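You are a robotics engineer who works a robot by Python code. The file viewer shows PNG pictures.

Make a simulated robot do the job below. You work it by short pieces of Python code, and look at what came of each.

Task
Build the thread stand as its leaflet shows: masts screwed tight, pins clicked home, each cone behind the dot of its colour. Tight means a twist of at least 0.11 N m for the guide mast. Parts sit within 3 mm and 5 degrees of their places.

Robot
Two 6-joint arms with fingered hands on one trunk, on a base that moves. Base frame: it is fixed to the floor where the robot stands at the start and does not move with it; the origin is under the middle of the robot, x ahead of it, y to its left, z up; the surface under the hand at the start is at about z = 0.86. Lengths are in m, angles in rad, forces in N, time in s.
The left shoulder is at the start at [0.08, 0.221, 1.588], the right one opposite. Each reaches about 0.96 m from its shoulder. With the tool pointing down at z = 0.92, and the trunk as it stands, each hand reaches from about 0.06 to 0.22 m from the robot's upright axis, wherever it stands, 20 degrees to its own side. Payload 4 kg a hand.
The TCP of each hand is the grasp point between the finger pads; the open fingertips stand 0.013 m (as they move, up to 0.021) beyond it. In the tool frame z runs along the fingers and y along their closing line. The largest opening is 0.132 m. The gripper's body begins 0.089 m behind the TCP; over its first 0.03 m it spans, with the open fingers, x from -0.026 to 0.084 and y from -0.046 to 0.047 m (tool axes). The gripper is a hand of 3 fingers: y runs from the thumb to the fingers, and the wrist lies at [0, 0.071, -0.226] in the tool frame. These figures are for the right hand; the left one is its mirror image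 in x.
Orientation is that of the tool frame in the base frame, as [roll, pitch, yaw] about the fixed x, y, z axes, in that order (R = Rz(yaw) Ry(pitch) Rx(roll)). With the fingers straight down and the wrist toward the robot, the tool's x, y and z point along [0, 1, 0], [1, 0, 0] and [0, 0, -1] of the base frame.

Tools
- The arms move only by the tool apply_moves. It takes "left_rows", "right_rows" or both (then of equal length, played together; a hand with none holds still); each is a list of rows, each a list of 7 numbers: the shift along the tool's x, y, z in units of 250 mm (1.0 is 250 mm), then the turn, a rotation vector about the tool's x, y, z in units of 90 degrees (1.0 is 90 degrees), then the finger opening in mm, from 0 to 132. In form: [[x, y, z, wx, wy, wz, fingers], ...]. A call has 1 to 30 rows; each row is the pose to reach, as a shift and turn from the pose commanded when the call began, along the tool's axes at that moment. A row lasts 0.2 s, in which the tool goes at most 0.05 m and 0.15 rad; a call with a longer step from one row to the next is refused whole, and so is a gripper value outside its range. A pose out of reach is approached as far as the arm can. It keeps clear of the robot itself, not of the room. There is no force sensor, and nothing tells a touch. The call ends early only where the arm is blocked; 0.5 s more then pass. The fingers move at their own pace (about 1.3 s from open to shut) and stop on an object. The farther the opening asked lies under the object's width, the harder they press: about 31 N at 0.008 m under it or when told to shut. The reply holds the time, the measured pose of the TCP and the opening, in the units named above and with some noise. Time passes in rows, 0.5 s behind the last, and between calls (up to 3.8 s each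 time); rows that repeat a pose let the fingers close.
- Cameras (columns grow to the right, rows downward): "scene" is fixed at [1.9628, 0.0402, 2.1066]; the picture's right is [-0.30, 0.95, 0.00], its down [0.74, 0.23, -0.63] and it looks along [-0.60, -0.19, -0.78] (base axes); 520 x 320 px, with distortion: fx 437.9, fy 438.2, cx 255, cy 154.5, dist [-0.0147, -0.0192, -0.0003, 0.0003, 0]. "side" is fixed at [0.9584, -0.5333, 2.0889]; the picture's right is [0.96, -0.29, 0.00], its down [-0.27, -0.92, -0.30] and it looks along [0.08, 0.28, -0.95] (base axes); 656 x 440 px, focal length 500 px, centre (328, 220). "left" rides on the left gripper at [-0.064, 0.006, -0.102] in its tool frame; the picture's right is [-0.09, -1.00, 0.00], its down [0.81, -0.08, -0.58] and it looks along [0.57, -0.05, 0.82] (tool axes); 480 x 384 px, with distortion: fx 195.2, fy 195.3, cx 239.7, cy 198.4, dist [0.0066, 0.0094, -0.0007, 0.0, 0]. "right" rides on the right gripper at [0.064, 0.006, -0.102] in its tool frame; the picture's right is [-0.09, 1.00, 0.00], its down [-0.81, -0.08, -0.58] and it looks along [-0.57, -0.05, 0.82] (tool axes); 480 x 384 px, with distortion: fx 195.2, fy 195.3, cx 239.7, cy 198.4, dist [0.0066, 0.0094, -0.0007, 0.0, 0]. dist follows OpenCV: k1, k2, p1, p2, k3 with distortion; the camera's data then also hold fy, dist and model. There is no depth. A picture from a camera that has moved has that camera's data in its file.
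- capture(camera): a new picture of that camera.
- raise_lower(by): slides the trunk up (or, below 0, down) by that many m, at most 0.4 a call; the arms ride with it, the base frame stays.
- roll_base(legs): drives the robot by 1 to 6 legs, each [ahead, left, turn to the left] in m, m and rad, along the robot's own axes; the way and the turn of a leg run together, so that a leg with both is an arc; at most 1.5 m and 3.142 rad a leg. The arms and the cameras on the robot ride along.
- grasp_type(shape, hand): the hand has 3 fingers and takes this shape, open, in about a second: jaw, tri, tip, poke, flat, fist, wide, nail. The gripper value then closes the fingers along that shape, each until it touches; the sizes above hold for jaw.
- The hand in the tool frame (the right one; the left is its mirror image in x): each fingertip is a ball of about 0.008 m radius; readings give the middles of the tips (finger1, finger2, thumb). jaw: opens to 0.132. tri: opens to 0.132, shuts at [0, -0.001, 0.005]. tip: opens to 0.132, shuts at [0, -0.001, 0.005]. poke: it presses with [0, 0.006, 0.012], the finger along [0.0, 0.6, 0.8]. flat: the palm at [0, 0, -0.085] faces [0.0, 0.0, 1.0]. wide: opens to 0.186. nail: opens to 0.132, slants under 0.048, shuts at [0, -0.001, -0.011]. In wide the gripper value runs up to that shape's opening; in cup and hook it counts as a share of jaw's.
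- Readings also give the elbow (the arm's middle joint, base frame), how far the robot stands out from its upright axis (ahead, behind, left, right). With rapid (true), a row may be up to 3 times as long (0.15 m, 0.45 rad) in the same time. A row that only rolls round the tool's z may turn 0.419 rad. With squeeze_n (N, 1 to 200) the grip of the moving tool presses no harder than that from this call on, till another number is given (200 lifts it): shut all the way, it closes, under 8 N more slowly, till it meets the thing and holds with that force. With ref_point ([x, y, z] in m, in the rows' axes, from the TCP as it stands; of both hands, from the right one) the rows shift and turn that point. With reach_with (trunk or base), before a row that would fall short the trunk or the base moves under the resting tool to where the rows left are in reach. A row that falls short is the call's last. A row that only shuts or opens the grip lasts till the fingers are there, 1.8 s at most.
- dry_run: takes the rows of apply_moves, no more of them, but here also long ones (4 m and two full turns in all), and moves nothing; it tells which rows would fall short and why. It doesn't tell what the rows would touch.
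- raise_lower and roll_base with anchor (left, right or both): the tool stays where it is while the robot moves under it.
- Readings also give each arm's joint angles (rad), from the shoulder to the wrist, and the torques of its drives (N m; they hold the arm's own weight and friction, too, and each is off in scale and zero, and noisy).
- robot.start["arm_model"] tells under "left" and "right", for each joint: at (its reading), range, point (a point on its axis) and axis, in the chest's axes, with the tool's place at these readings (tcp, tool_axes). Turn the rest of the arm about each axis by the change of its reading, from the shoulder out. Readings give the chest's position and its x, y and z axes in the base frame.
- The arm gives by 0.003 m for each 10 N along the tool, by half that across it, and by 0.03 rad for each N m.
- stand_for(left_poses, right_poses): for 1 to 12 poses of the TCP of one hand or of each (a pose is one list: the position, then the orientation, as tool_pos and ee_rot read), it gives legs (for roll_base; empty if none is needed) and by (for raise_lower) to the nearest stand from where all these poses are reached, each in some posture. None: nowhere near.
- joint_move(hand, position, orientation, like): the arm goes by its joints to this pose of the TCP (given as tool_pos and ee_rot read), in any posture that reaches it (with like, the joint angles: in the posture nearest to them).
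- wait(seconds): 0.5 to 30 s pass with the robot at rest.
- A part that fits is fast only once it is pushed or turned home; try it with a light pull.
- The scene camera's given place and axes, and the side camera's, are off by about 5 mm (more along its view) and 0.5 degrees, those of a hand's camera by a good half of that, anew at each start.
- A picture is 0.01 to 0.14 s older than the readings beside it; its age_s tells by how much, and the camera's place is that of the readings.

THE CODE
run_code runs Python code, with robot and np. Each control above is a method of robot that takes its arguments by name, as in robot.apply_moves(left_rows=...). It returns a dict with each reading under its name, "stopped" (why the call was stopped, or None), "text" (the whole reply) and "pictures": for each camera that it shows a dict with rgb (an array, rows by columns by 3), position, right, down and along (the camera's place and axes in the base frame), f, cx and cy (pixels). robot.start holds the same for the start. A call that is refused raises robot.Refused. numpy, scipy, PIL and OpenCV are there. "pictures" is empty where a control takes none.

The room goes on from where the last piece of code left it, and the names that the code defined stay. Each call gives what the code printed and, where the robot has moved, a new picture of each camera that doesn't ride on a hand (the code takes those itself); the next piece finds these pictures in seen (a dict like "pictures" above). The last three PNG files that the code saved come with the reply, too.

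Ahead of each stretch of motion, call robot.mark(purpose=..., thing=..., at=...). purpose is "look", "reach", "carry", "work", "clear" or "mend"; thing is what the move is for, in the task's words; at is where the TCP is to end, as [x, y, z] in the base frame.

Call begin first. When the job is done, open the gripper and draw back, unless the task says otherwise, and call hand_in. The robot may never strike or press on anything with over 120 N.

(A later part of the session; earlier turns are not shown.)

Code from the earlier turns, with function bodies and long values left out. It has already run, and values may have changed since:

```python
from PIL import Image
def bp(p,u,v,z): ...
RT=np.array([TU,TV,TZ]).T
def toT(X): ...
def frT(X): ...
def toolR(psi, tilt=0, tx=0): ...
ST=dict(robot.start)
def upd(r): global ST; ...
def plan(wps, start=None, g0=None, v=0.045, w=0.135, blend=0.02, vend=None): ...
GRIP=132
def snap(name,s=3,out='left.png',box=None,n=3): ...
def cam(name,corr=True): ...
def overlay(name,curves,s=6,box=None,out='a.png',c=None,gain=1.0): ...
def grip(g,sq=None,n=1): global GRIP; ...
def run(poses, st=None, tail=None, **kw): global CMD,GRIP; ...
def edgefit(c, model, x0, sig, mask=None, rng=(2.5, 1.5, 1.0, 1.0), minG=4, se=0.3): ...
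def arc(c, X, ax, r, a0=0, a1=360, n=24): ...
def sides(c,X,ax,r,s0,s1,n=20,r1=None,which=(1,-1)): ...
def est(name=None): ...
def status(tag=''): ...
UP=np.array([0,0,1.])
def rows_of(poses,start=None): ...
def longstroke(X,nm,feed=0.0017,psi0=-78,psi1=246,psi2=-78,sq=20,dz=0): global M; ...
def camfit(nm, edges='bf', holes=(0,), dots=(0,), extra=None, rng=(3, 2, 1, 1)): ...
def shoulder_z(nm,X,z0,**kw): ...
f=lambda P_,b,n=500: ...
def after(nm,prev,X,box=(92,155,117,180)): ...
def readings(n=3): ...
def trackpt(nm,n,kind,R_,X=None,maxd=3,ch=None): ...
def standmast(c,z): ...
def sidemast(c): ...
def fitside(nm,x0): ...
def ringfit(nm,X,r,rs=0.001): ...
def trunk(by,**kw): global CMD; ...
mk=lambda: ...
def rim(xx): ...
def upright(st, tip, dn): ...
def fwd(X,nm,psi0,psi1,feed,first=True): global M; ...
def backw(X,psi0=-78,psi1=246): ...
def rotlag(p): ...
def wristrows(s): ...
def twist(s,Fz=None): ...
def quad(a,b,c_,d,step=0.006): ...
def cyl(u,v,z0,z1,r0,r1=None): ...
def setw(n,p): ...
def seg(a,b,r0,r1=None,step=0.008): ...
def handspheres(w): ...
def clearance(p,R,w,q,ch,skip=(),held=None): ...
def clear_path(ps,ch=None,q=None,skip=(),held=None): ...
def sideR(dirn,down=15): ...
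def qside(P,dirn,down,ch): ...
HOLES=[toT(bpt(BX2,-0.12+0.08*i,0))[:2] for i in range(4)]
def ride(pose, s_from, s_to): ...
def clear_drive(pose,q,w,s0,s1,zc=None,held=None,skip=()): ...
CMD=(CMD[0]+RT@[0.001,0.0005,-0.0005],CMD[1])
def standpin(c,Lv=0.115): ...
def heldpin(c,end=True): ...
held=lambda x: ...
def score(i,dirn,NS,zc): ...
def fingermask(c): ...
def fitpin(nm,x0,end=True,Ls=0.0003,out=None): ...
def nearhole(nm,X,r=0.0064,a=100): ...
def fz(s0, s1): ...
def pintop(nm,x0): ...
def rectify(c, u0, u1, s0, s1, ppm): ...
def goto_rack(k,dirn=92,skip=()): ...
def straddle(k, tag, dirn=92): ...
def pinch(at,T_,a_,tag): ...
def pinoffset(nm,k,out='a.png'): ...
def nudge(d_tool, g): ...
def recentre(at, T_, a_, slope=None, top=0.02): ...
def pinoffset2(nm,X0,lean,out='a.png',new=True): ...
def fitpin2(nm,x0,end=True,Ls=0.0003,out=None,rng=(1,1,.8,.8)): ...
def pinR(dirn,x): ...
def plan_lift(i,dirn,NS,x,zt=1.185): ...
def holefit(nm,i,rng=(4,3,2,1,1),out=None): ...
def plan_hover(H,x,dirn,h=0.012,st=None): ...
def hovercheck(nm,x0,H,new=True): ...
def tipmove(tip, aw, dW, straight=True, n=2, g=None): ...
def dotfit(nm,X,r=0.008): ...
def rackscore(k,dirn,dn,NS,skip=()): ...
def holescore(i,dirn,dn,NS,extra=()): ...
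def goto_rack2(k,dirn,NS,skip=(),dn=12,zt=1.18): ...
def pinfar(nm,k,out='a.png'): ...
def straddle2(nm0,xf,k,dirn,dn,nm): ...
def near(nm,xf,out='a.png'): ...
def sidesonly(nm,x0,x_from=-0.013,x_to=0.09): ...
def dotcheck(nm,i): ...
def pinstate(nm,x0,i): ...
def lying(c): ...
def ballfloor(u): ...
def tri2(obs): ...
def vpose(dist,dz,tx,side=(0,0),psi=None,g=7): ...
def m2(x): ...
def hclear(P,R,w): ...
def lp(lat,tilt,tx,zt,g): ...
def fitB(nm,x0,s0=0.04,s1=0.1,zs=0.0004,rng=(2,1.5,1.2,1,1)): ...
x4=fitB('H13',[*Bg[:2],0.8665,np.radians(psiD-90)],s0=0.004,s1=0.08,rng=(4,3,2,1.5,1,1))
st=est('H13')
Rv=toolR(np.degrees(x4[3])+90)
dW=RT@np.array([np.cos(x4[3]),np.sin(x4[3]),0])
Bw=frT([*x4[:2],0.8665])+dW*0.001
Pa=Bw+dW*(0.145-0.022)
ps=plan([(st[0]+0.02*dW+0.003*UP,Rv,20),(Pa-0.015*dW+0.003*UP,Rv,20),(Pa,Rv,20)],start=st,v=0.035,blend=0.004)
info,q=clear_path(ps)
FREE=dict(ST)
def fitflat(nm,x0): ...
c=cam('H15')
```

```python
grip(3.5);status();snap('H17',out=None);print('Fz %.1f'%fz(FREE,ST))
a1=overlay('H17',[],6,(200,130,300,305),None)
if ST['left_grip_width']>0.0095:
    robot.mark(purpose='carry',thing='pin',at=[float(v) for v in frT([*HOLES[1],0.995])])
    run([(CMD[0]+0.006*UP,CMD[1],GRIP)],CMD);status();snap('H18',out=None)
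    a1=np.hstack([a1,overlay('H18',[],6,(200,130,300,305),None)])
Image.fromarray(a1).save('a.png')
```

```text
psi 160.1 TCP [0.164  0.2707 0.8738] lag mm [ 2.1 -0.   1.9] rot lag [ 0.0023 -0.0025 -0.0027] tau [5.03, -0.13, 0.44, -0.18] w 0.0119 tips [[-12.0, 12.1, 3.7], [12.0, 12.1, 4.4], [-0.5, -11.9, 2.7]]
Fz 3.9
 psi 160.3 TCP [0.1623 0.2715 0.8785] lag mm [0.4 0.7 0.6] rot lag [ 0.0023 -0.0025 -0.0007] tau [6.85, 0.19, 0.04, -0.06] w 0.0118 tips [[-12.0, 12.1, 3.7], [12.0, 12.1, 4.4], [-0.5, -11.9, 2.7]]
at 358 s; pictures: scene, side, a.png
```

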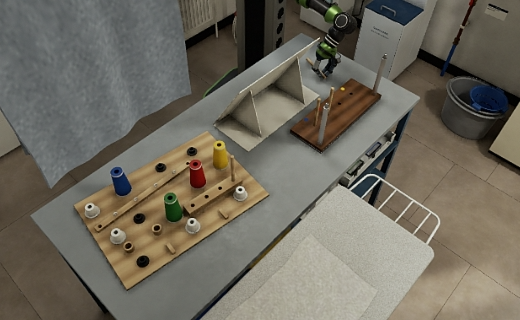

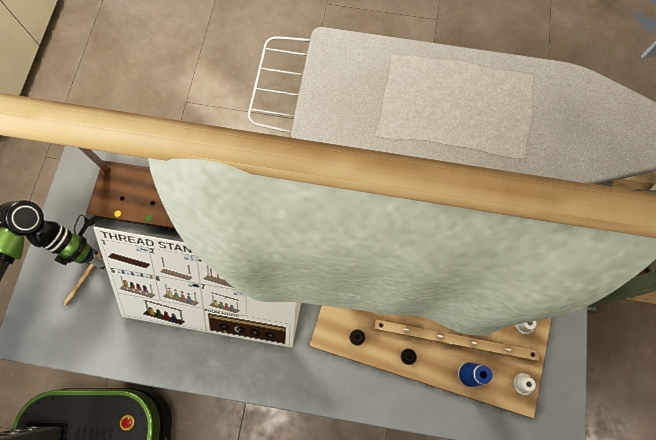

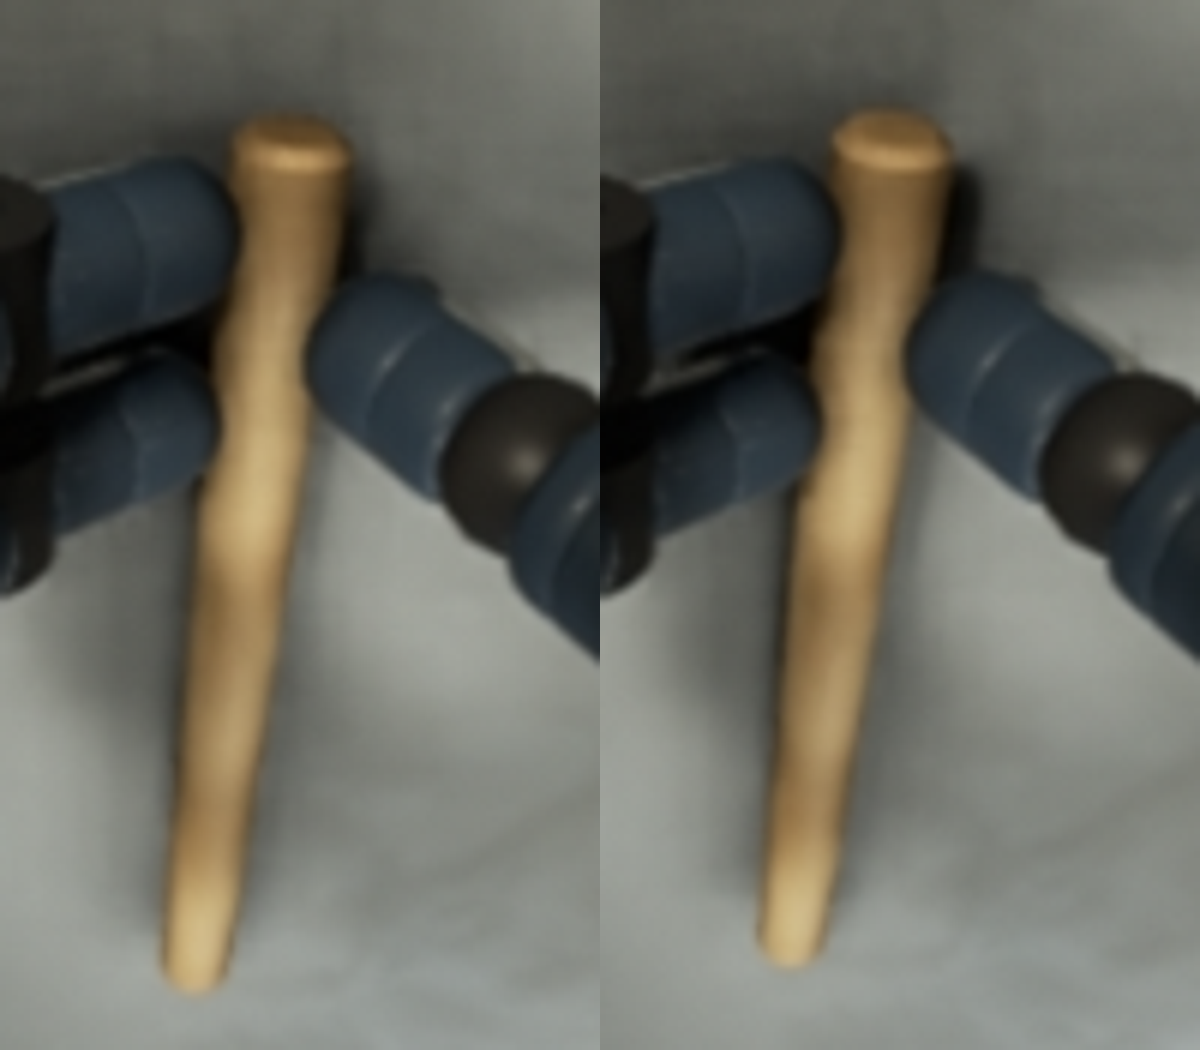

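```python
run([(CMD[0]+0.007*UP,CMD[1],GRIP)],CMD);status();snap('H19',out=None)
a1=np.hstack([overlay('H18',[],6,(200,130,300,305),None),overlay('H19',[],6,(200,130,300,305),None)])
Image.fromarray(a1).save('a.png')
for nm,x0 in (('H17',[-0.0225,0,0.0065,0.01,0,0.145]),('H18',[-0.0225,0,0.0065,0.01,0.035,0.145]),('H19',[-0.0225,0,0.0065,0.01,0.035,0.145])): fitpin2(nm,x0,end=True,rng=(1.5,1,1,1))
```

```text
psi 160.1 TCP [0.1641 0.2695 0.8842] lag mm [ 2.2 -1.3 -0.7] rot lag [ 0.0004 -0.0018 -0.0027] tau [6.27, 0.24, 0.07, -0.03] w 0.0116 tips [[-12.0, 12.1, 3.7], [12.0, 12.1, 4.4], [-0.3, -10.3, 3.1]]
H17 top [-0.0231  0.0011  0.0079] dir [-0.0026 -0.0185] L 0.1452 at x=0 [0.001  0.0074] tip [0.1221 0.0007 0.0052] sd [0.0003 0.0009 0.0054 0.0003] (72, 110, 0.45)
H18 top [-0.0223  0.0003  0.0091] dir [0.0091 0.011 ] L 0.1452 at x=0 [0.0005 0.0093] tip [0.1229 0.0016 0.0107] sd [0.0003 0.0008 0.0051 0.0003] (78, 110, 0.45)
H19 top [-0.0219  0.0006  0.009 ] dir [-0.0005  0.1161] L 0.1451 at x=0 [0.0006 0.0116] tip [0.1223 0.0005 0.0258] sd [0.0003 0.0008 0.0055 0.0003] (67, 110, 0.45)
at 359 s; pictures: scene, side, a.png
```

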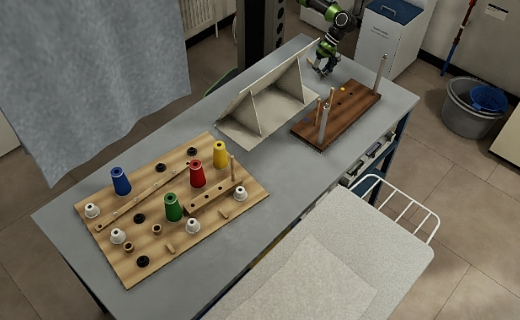

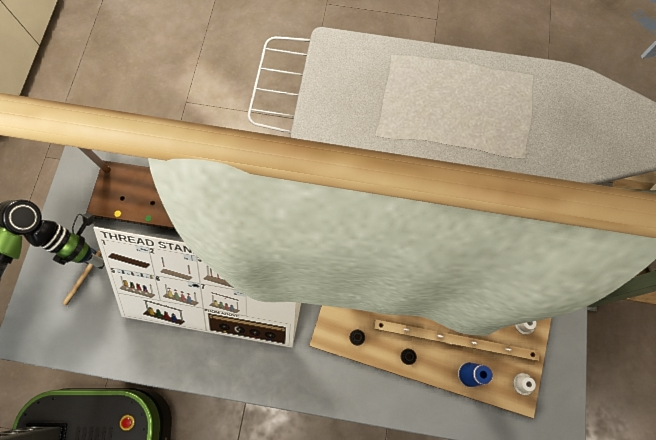

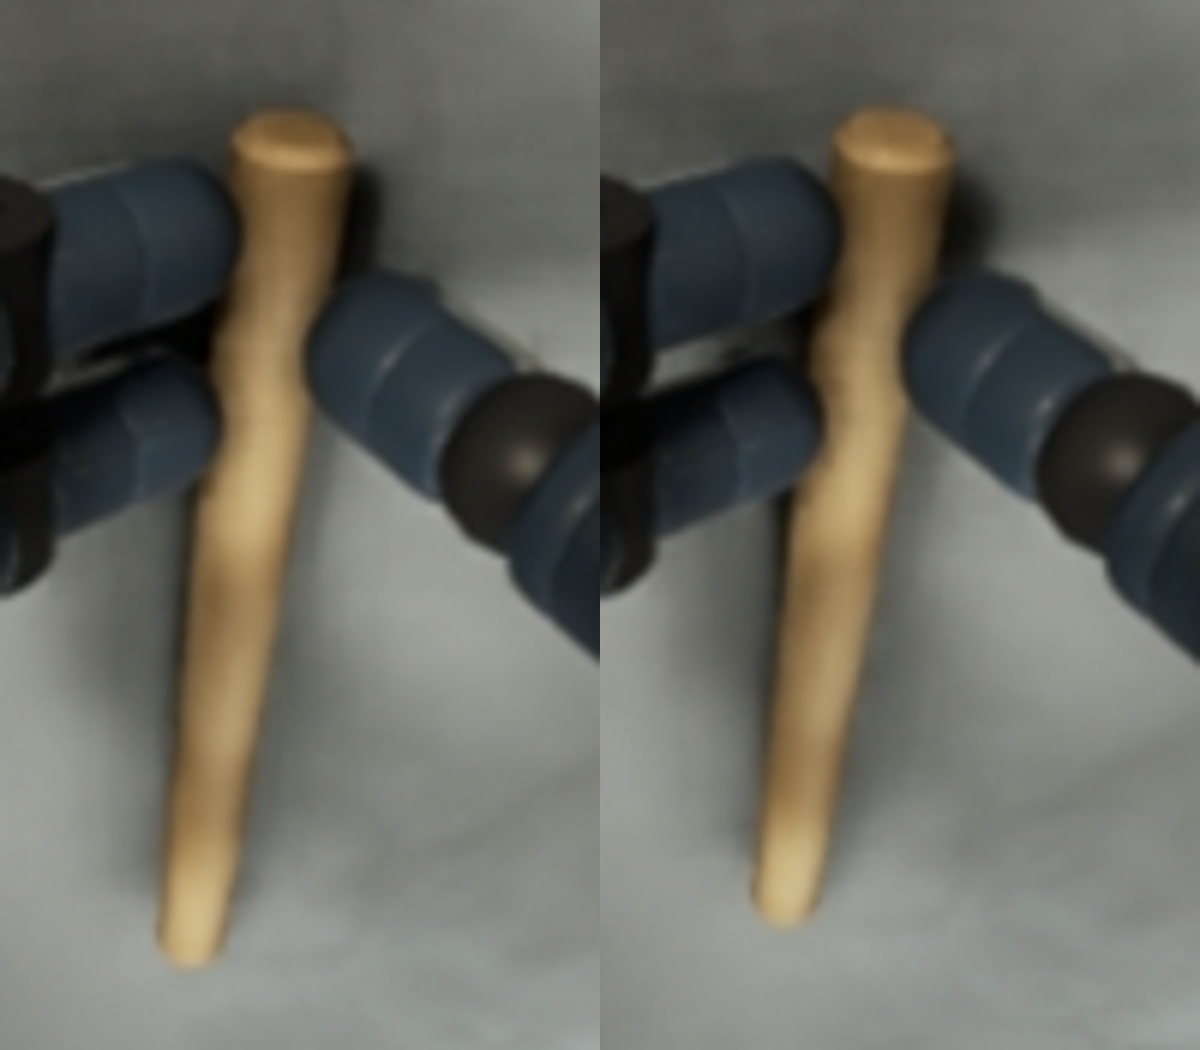

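```python
P0=CMD[0].copy()
robot.mark(purpose='mend',thing='pin',at=[float(v) for v in P0-0.0105*UP])
run([(P0-0.006*UP,CMD[1],GRIP),(P0-0.0105*UP,CMD[1],GRIP)],CMD,tail=20);status()
run([(CMD[0]+0.008*UP,CMD[1],24)],CMD)
r=upd(robot.grasp_type(shape='nail',hand='left'));print(r['text'][:400]);GRIP=132
grip(24);status();snap('H20',s=2,out='left.png');overlay('H20',[],8,(180,130,310,260),'a.png',gain=1.5);None
```

```text
psi 160.3 TCP [0.1624 0.2736 0.8756] lag mm [0.4 2.9 1.2] rot lag [ 0.0004 -0.0018 -0.0007] tau [6.78, 0.22, 0.14, -0.08] w 0.0211 tips [[-12.3, 17.7, 4.9], [11.6, 16.9, 5.0], [-0.1, -22.2, 4.7]]
clock: 361.4
left_tool_pos: [0.4905, -0.1041, 0.883]
left_ee_rot: [-3.14, 0.001, -2.378]
left_grip_width: 0.1311
left_shape: nail
left_fingertips: [[-0.0124, 0.0726, 0.0062], [0.0122, 0.0734, 0.0066], [0.0004, -0.0729, 0.005]]
left_joint angles: [1.281, 0.04, 0.0, 1.504, 0.686, -1.695, 1.377]
left_joint torques: [2.22, 10.37, -0.34, 6.33, 0.23, 0.17, -0.1]
left_elbow: [0.2498, -0.3347, 1.1576]
rig
 psi 160.3 TCP [0.164  0.2714 0.883 ] lag mm [2.1 0.7 0.6] rot lag [ 0.0004 -0.0018 -0.0007] tau [6.58, 0.15, 0.14, -0.02] w 0.0232 tips [[-12.2, 18.5, -12.3], [12.2, 17.7, -11.4], [0.6, -18.2, -14.5]]
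at 364 s; pictures: scene, side, left.png, a.png
```

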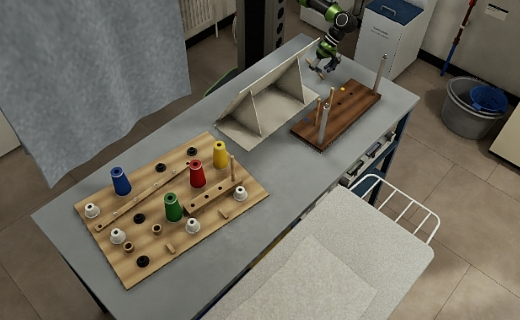

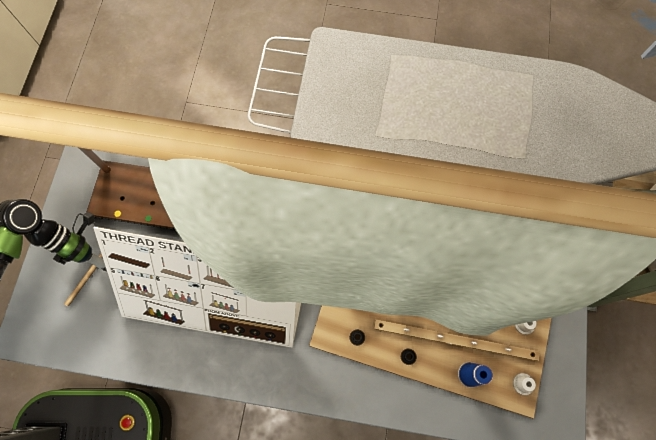

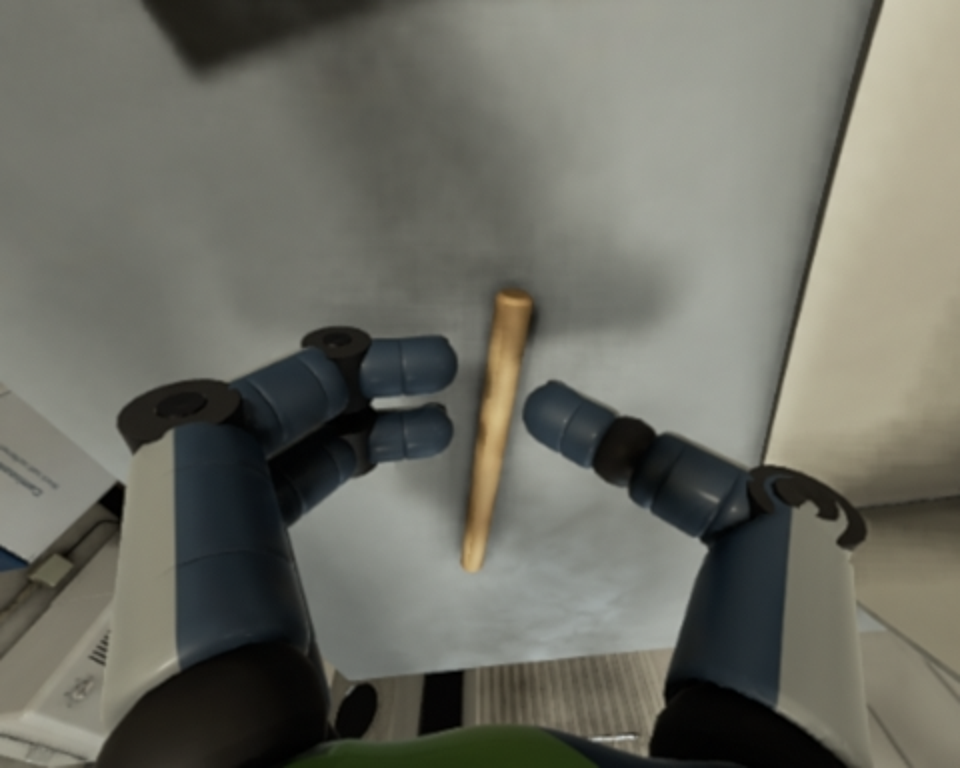

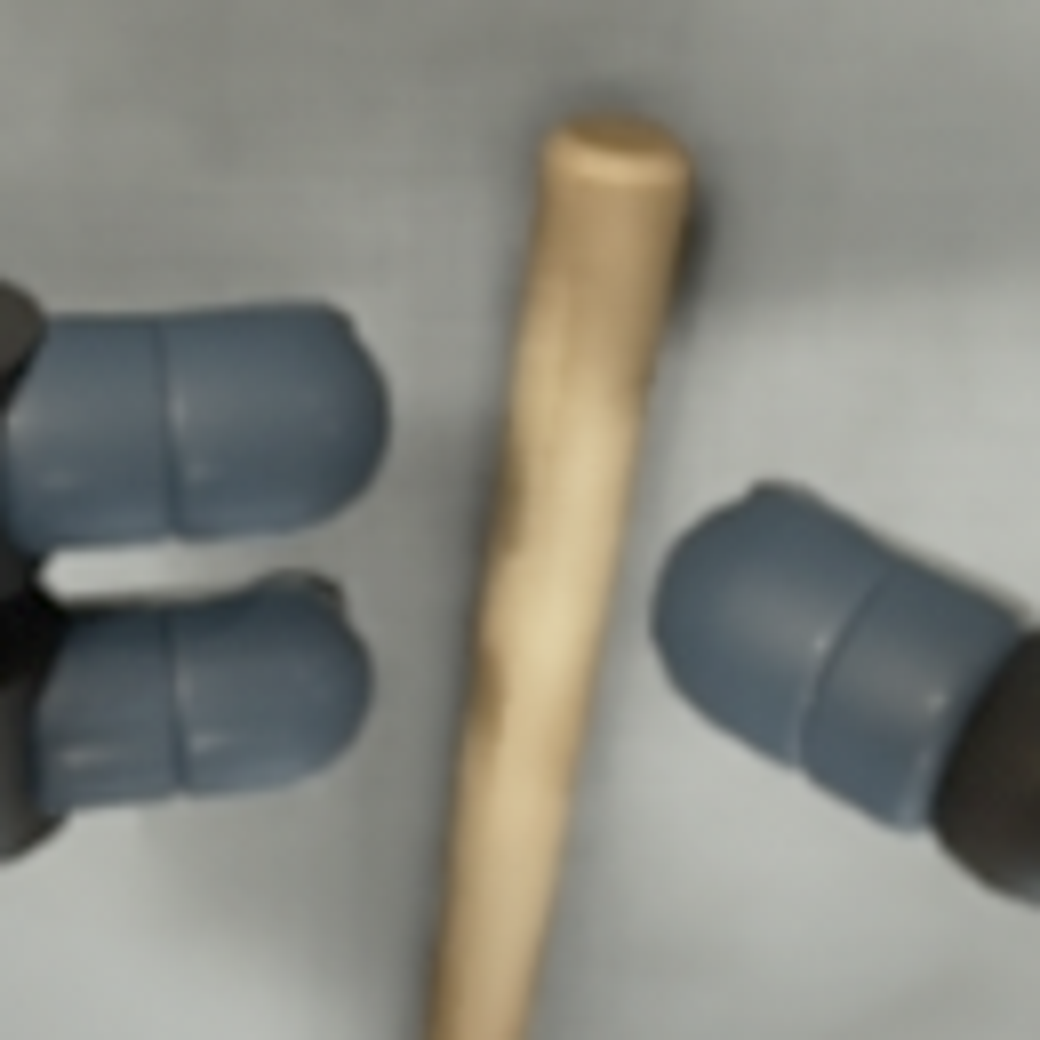

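```python
c=cam('H20');a=toT(bp(c,180+615/8-.5,130+150/8-.5,0.8685));b=toT(bp(c,473/2-.5,570/2-.5,0.8665));print(a,b,np.linalg.norm((a-b)[:2]))
x5=fitflat('H20',[*a[:2],0.8665,np.arctan2(*(a-b)[1::-1])])
ang=np.arctan2(*(a-b)[1::-1]);dW=RT@np.array([np.cos(ang),np.sin(ang),0])
Gn=frT([*a[:2],0.8665])-dW*0.0225;Rn=toolR(np.degrees(ang)+90,0,-3)
Pn=Gn-Rn@np.array([0,0,-0.0075]);print(toT(Pn),toT(c['t']),np.degrees(ang))
```

```text
[0.1755 0.2907 0.8685] [0.1239 0.1461 0.8665] 0.15353195611176784
[0.1756 0.2895 0.8664 1.2279] (71, 130, 0.45) end in tool [-0.0211 -0.005   0.0161] axis [ 1.     -0.0016  0.0001] at x=0 [ 0.     -0.005   0.0161]
[0.1676 0.2696 0.859 ] [0.1638 0.2713 0.8825] 70.36303395223177
at 364 s; pictures: a.png
```

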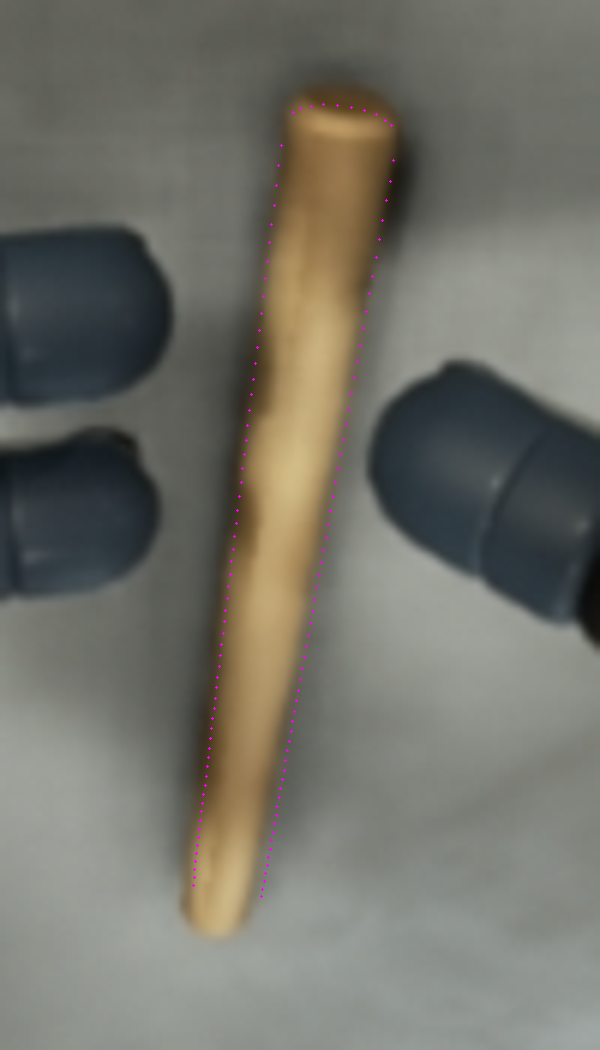

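```python
st=est('H20');FREE=dict(ST);Rn=toolR(159.7,0,-3);Pn=Gn-Rn@np.array([0,0,-0.0075])
robot.mark(purpose='reach',thing='pin',at=[float(v) for v in Pn])
run([(Pn+0.014*UP,Rn,24),(Pn+0.005*UP,Rn,24),(Pn,Rn,24)],st);status();snap('H21',out=None);print('Fz %.1f'%fz(FREE,ST))
overlay('H21',[],6,(180,140,310,325),'a.png',gain=1.4);None
```

```text
psi 159.6 TCP [0.1659 0.2705 0.8596] lag mm [-1.7  0.8  0.6] rot lag [ 0.0032  0.0001 -0.0013] tau [6.23, 0.18, 0.31, -0.08] w 0.0242 tips [[-12.2, 20.7, -11.5], [12.5, 20.0, -10.9], [-0.1, -20.9, -12.4]]
Fz 0.2
at 365 s; pictures: scene, side, a.png
```

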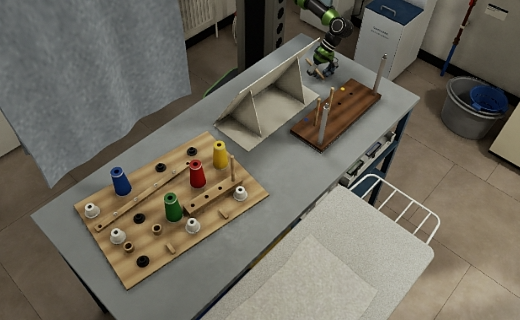

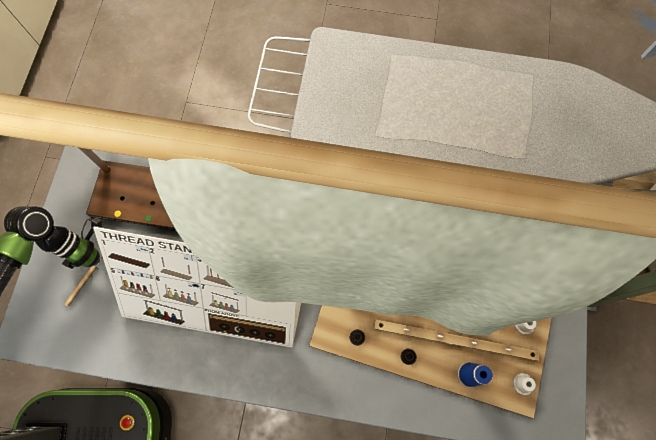

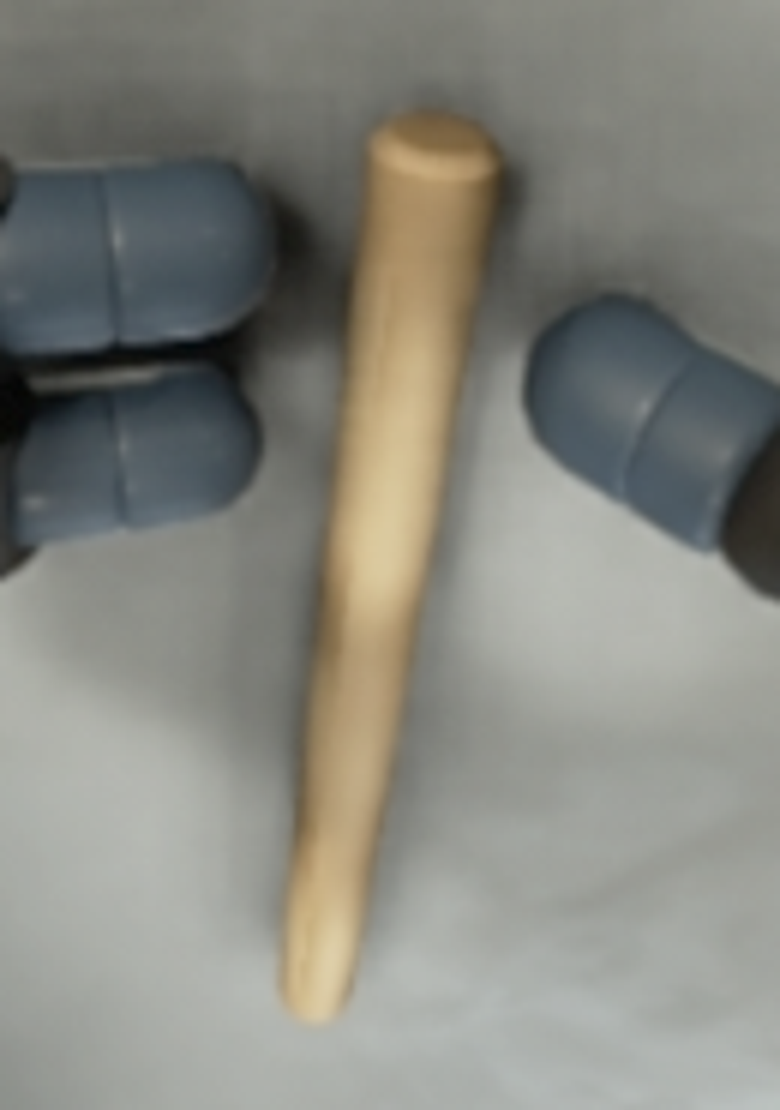

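```python
FREE=dict(ST);Rn=toolR(159.7,0,-1.5);ref=np.array([0,0,-0.008])
P=CMD[0]+CMD[1]@ref-Rn@ref-0.003*UP+Rn@np.array([0,-0.0008,0])
run([(P,Rn,24)],CMD);status();snap('H22',out=None);print('Fz %.1f'%fz(FREE,ST))
overlay('H22',[],6,(180,140,310,325),'a.png',gain=1.4);None
```

```text
psi 159.6 TCP [0.1684 0.2703 0.858 ] lag mm [-0.2  1.   2. ] rot lag [ 0.0004 -0.0018 -0.0023] tau [5.03, -0.04, -0.18, 0.04] w 0.024 tips [[-12.2, 20.7, -11.5], [12.5, 20.0, -10.9], [-0.1, -19.8, -13.0]]
Fz 3.6
at 365 s; pictures: scene, side, a.png
```

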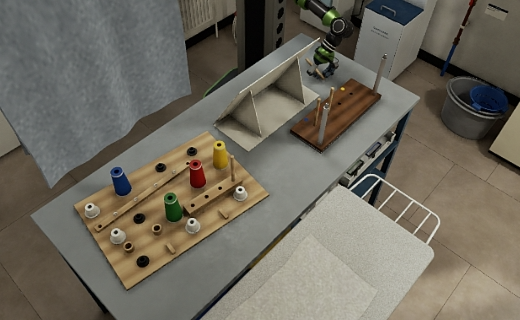

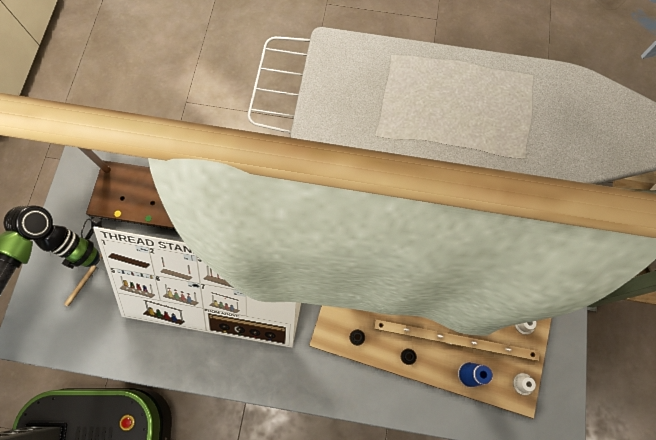

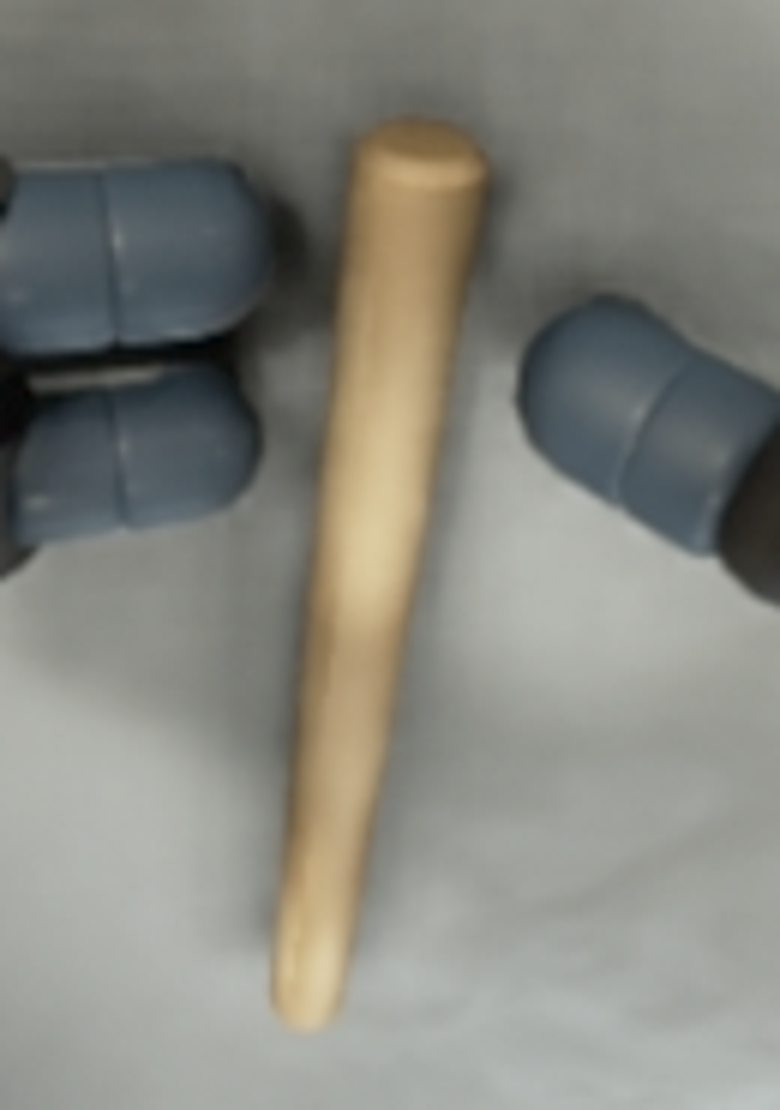

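```python
grip(0,sq=5);status();snap('H23',out=None);print('Fz %.1f'%fz(FREE,ST),ST['clock'])
overlay('H23',[],6,(180,140,310,325),'a.png',gain=1.4);None
```

```text
psi 159.6 TCP [0.1686 0.2703 0.8585] lag mm [0.1 1.  2.5] rot lag [-0.0006 -0.0015 -0.0023] tau [6.03, -0.06, 0.29, -0.07] w 0.0093 tips [[-12.3, 11.1, -10.5], [12.5, 11.1, -10.7], [-0.4, -12.1, -12.2]]
Fz 2.3 366.6
at 367 s; pictures: scene, side, a.png
```

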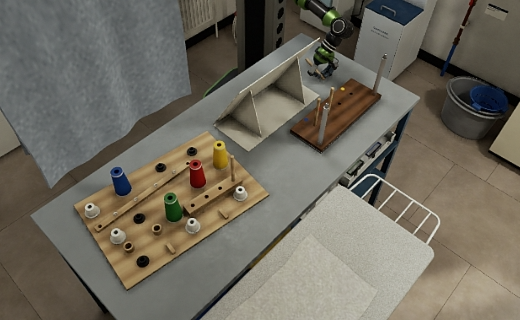

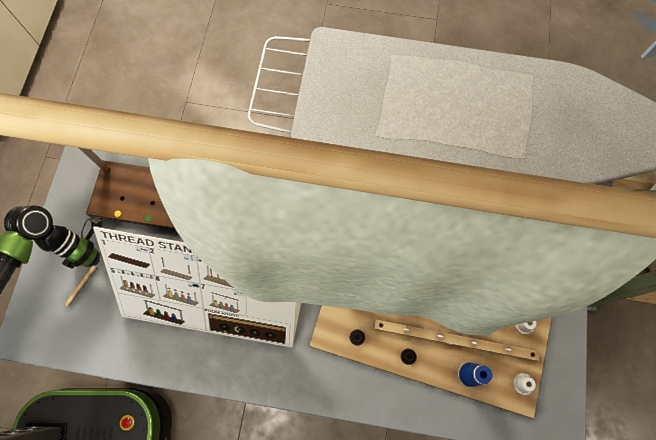

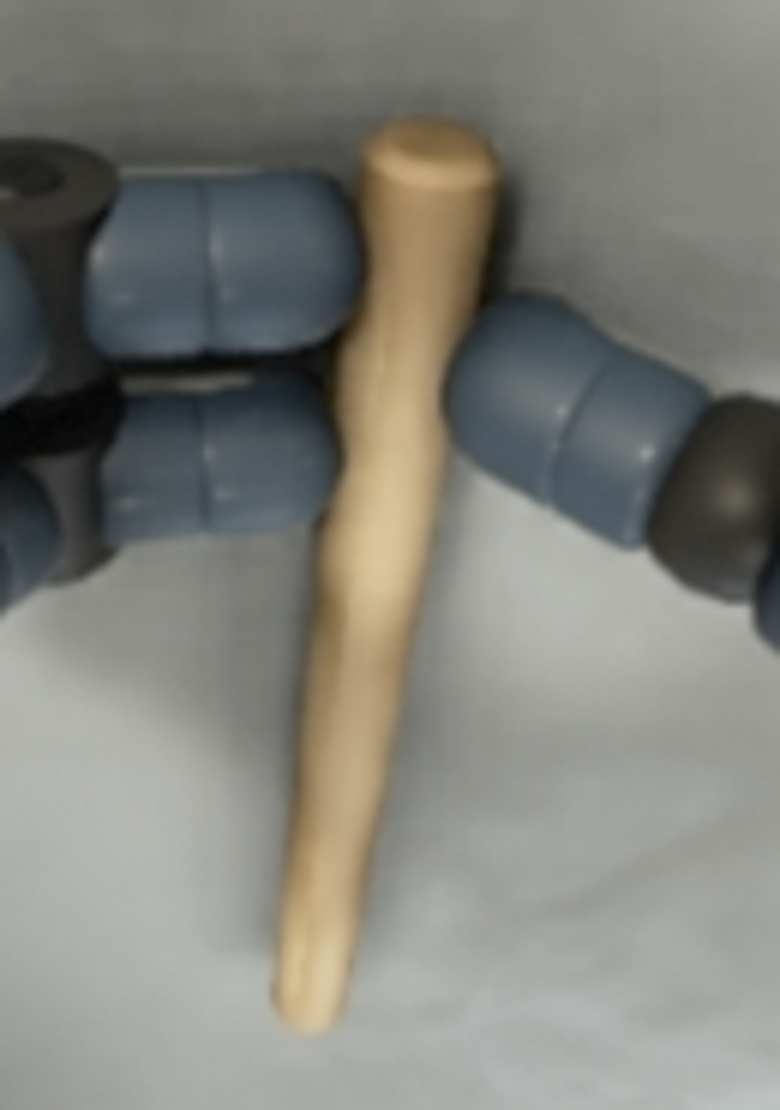

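```python
P0=CMD[0].copy();robot.mark(purpose='carry',thing='pin',at=[float(v) for v in frT([*HOLES[1],0.995])])
run([(P0+0.007*UP,CMD[1],0),(P0+0.014*UP,CMD[1],0)],CMD);status();snap('H24',out=None)
a1=np.hstack([overlay('H23',[],5,(180,140,310,325),None,gain=1.4),overlay('H24',[],5,(180,140,310,325),None,gain=1.4)]);Image.fromarray(a1).save('a.png')
```

```text
psi 159.6 TCP [0.1673 0.2686 0.8717] lag mm [-1.2 -0.7  1.7] rot lag [-0.0006 -0.0015 -0.0023] tau [6.62, 0.19, 0.07, 0.03] w 0.0083 tips [[-12.3, 11.1, -10.5], [12.5, 11.1, -10.7], [-0.4, -12.1, -12.2]]
at 368 s; pictures: scene, side, a.png
```

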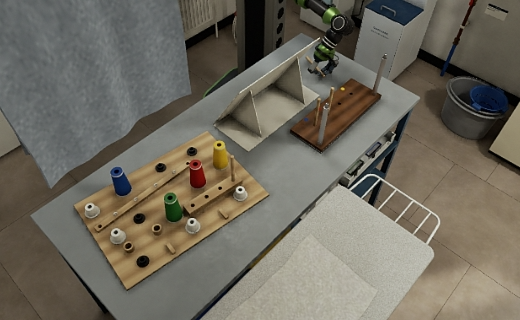

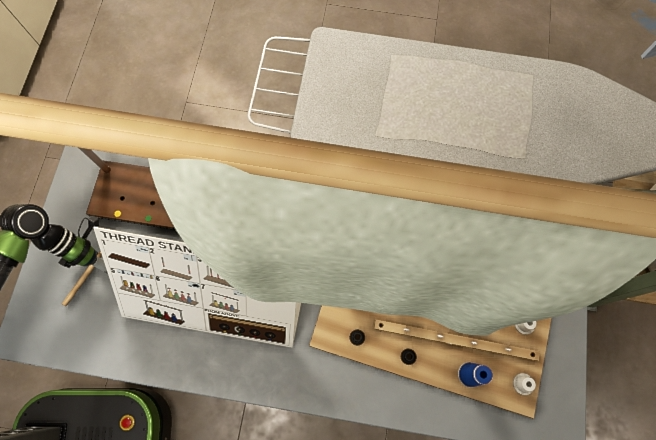

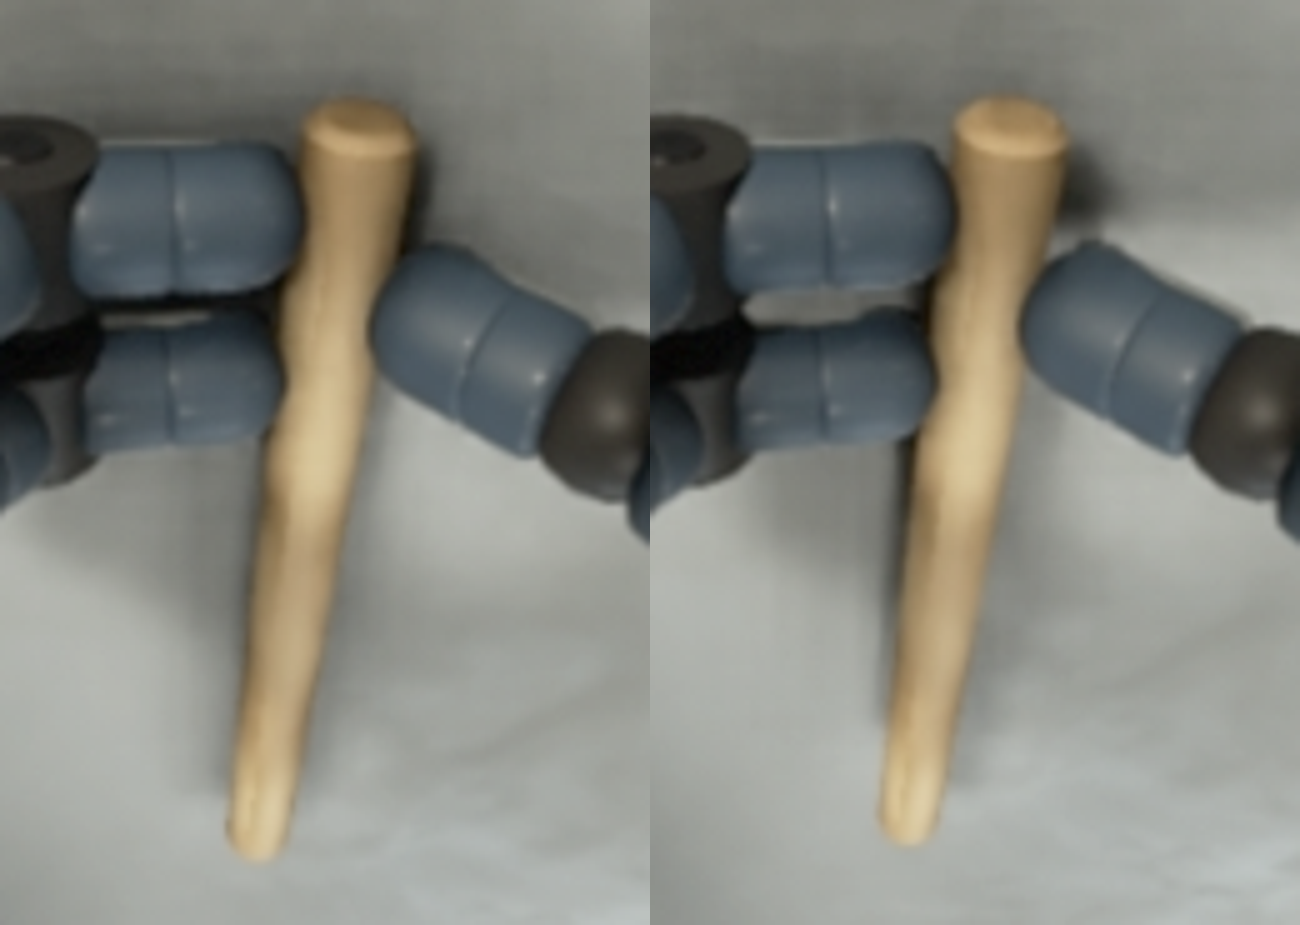

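```python
grip(0,sq=25,n=2);status();snap('H25',out=None);print(ST['clock'])
a1=np.hstack([overlay('H24',[],5,(180,140,310,325),None,gain=1.4),overlay('H25',[],5,(180,140,310,325),None,gain=1.4)]);Image.fromarray(a1).save('a.png')
for nm in ('H24','H25'): x,tip,ax=fitpin2(nm,[-0.0225,-0.0005,-0.0085,0.0,0.03,0.145],end=True,rng=(2,1.5,1,1))
```

```text
psi 159.6 TCP [0.1673 0.2686 0.8716] lag mm [-1.2 -0.7  1.6] rot lag [-0.0006 -0.0015 -0.0023] tau [6.26, 0.17, 0.16, -0.08] w 0.0069 tips [[-12.3, 11.1, -10.5], [12.2, 9.6, -10.8], [-0.1, -9.7, -14.7]]
368.3
H24 top [-0.0216 -0.0012 -0.0055] dir [0.0099 0.0267] L 0.1452 at x=0 [-0.001 -0.005] tip [ 0.1235  0.0002 -0.0017] sd [0.0003 0.0007 0.0049 0.0003] (77, 110, 0.44)
H25 top [-0.0215 -0.0005 -0.0051] dir [0.0012 0.0192] L 0.1452 at x=0 [-0.0005 -0.0047] tip [ 0.1237 -0.0003 -0.0024] sd [0.0003 0.0007 0.0043 0.0003] (79, 110, 0.4)
at 368 s; pictures: scene, side, a.png
```

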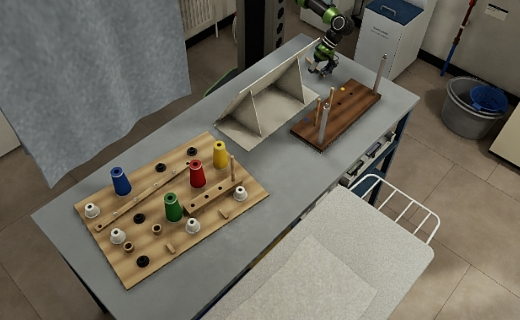

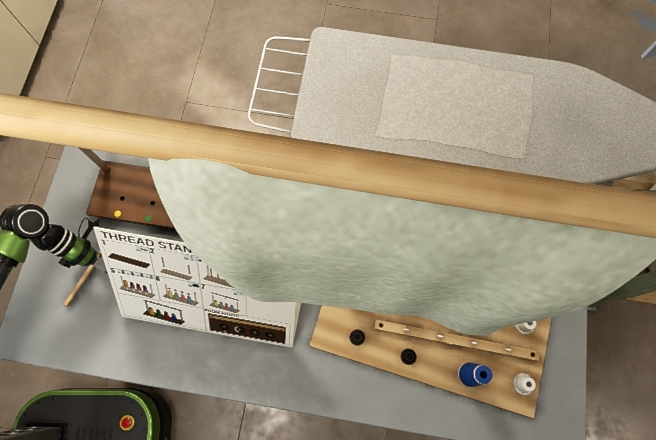

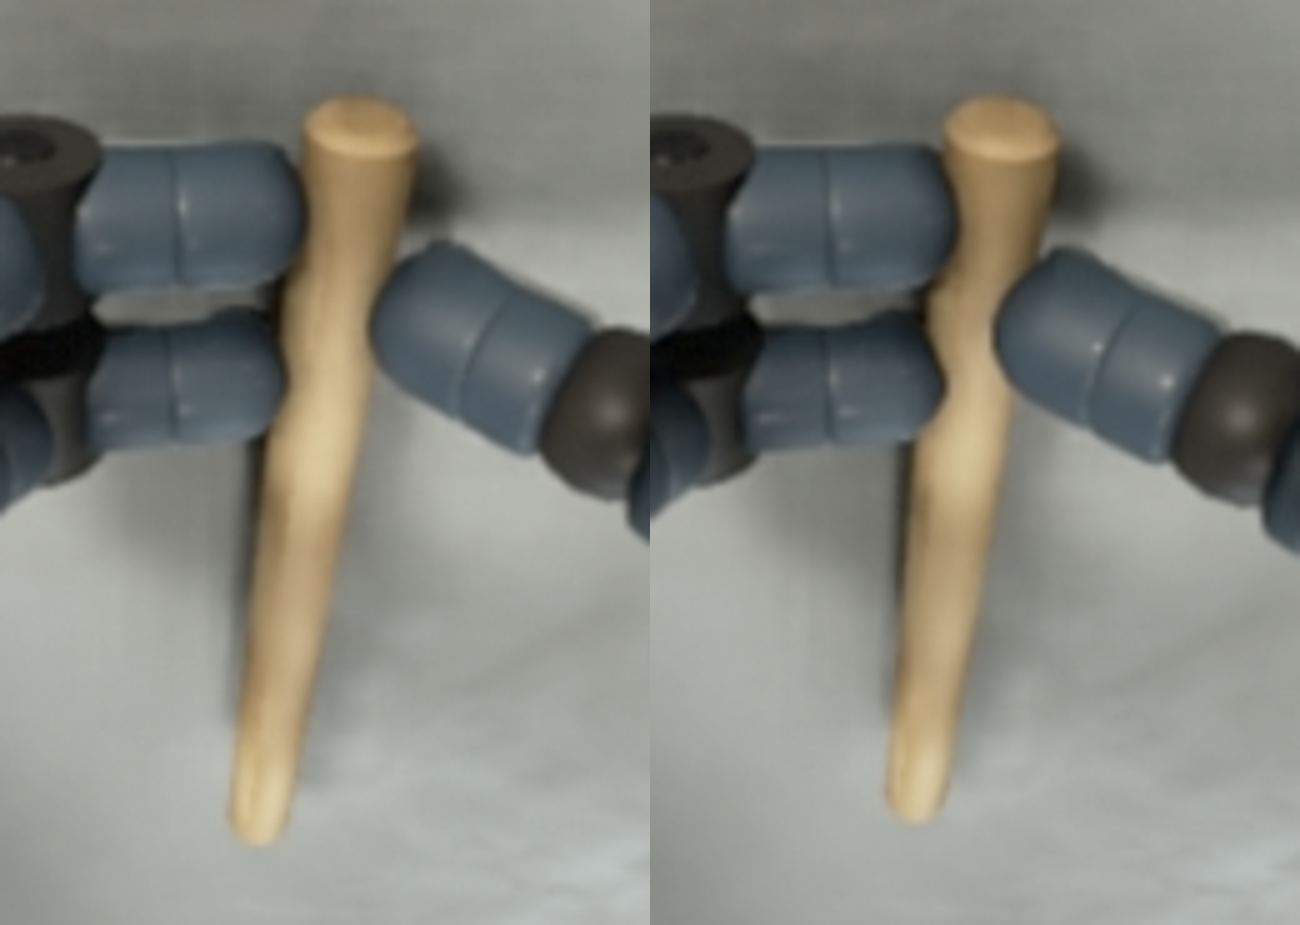

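```python
upd(robot.wait(seconds=1.5));status();snap('H26',out=None)
a1=np.hstack([overlay('H25',[],5,(180,140,310,325),None,gain=1.4),overlay('H26',[],5,(180,140,310,325),None,gain=1.4)]);Image.fromarray(a1).save('a.png')
```

```text
psi 159.6 TCP [0.1673 0.2686 0.8716] lag mm [-1.2 -0.7  1.6] rot lag [-0.0006 -0.0015 -0.0023] tau [6.18, 0.18, 0.2, -0.06] w 0.0066 tips [[-11.6, 10.2, -11.6], [12.2, 9.6, -10.8], [-0.5, -10.6, -13.8]]
at 370 s; pictures: scene, side, a.png
```

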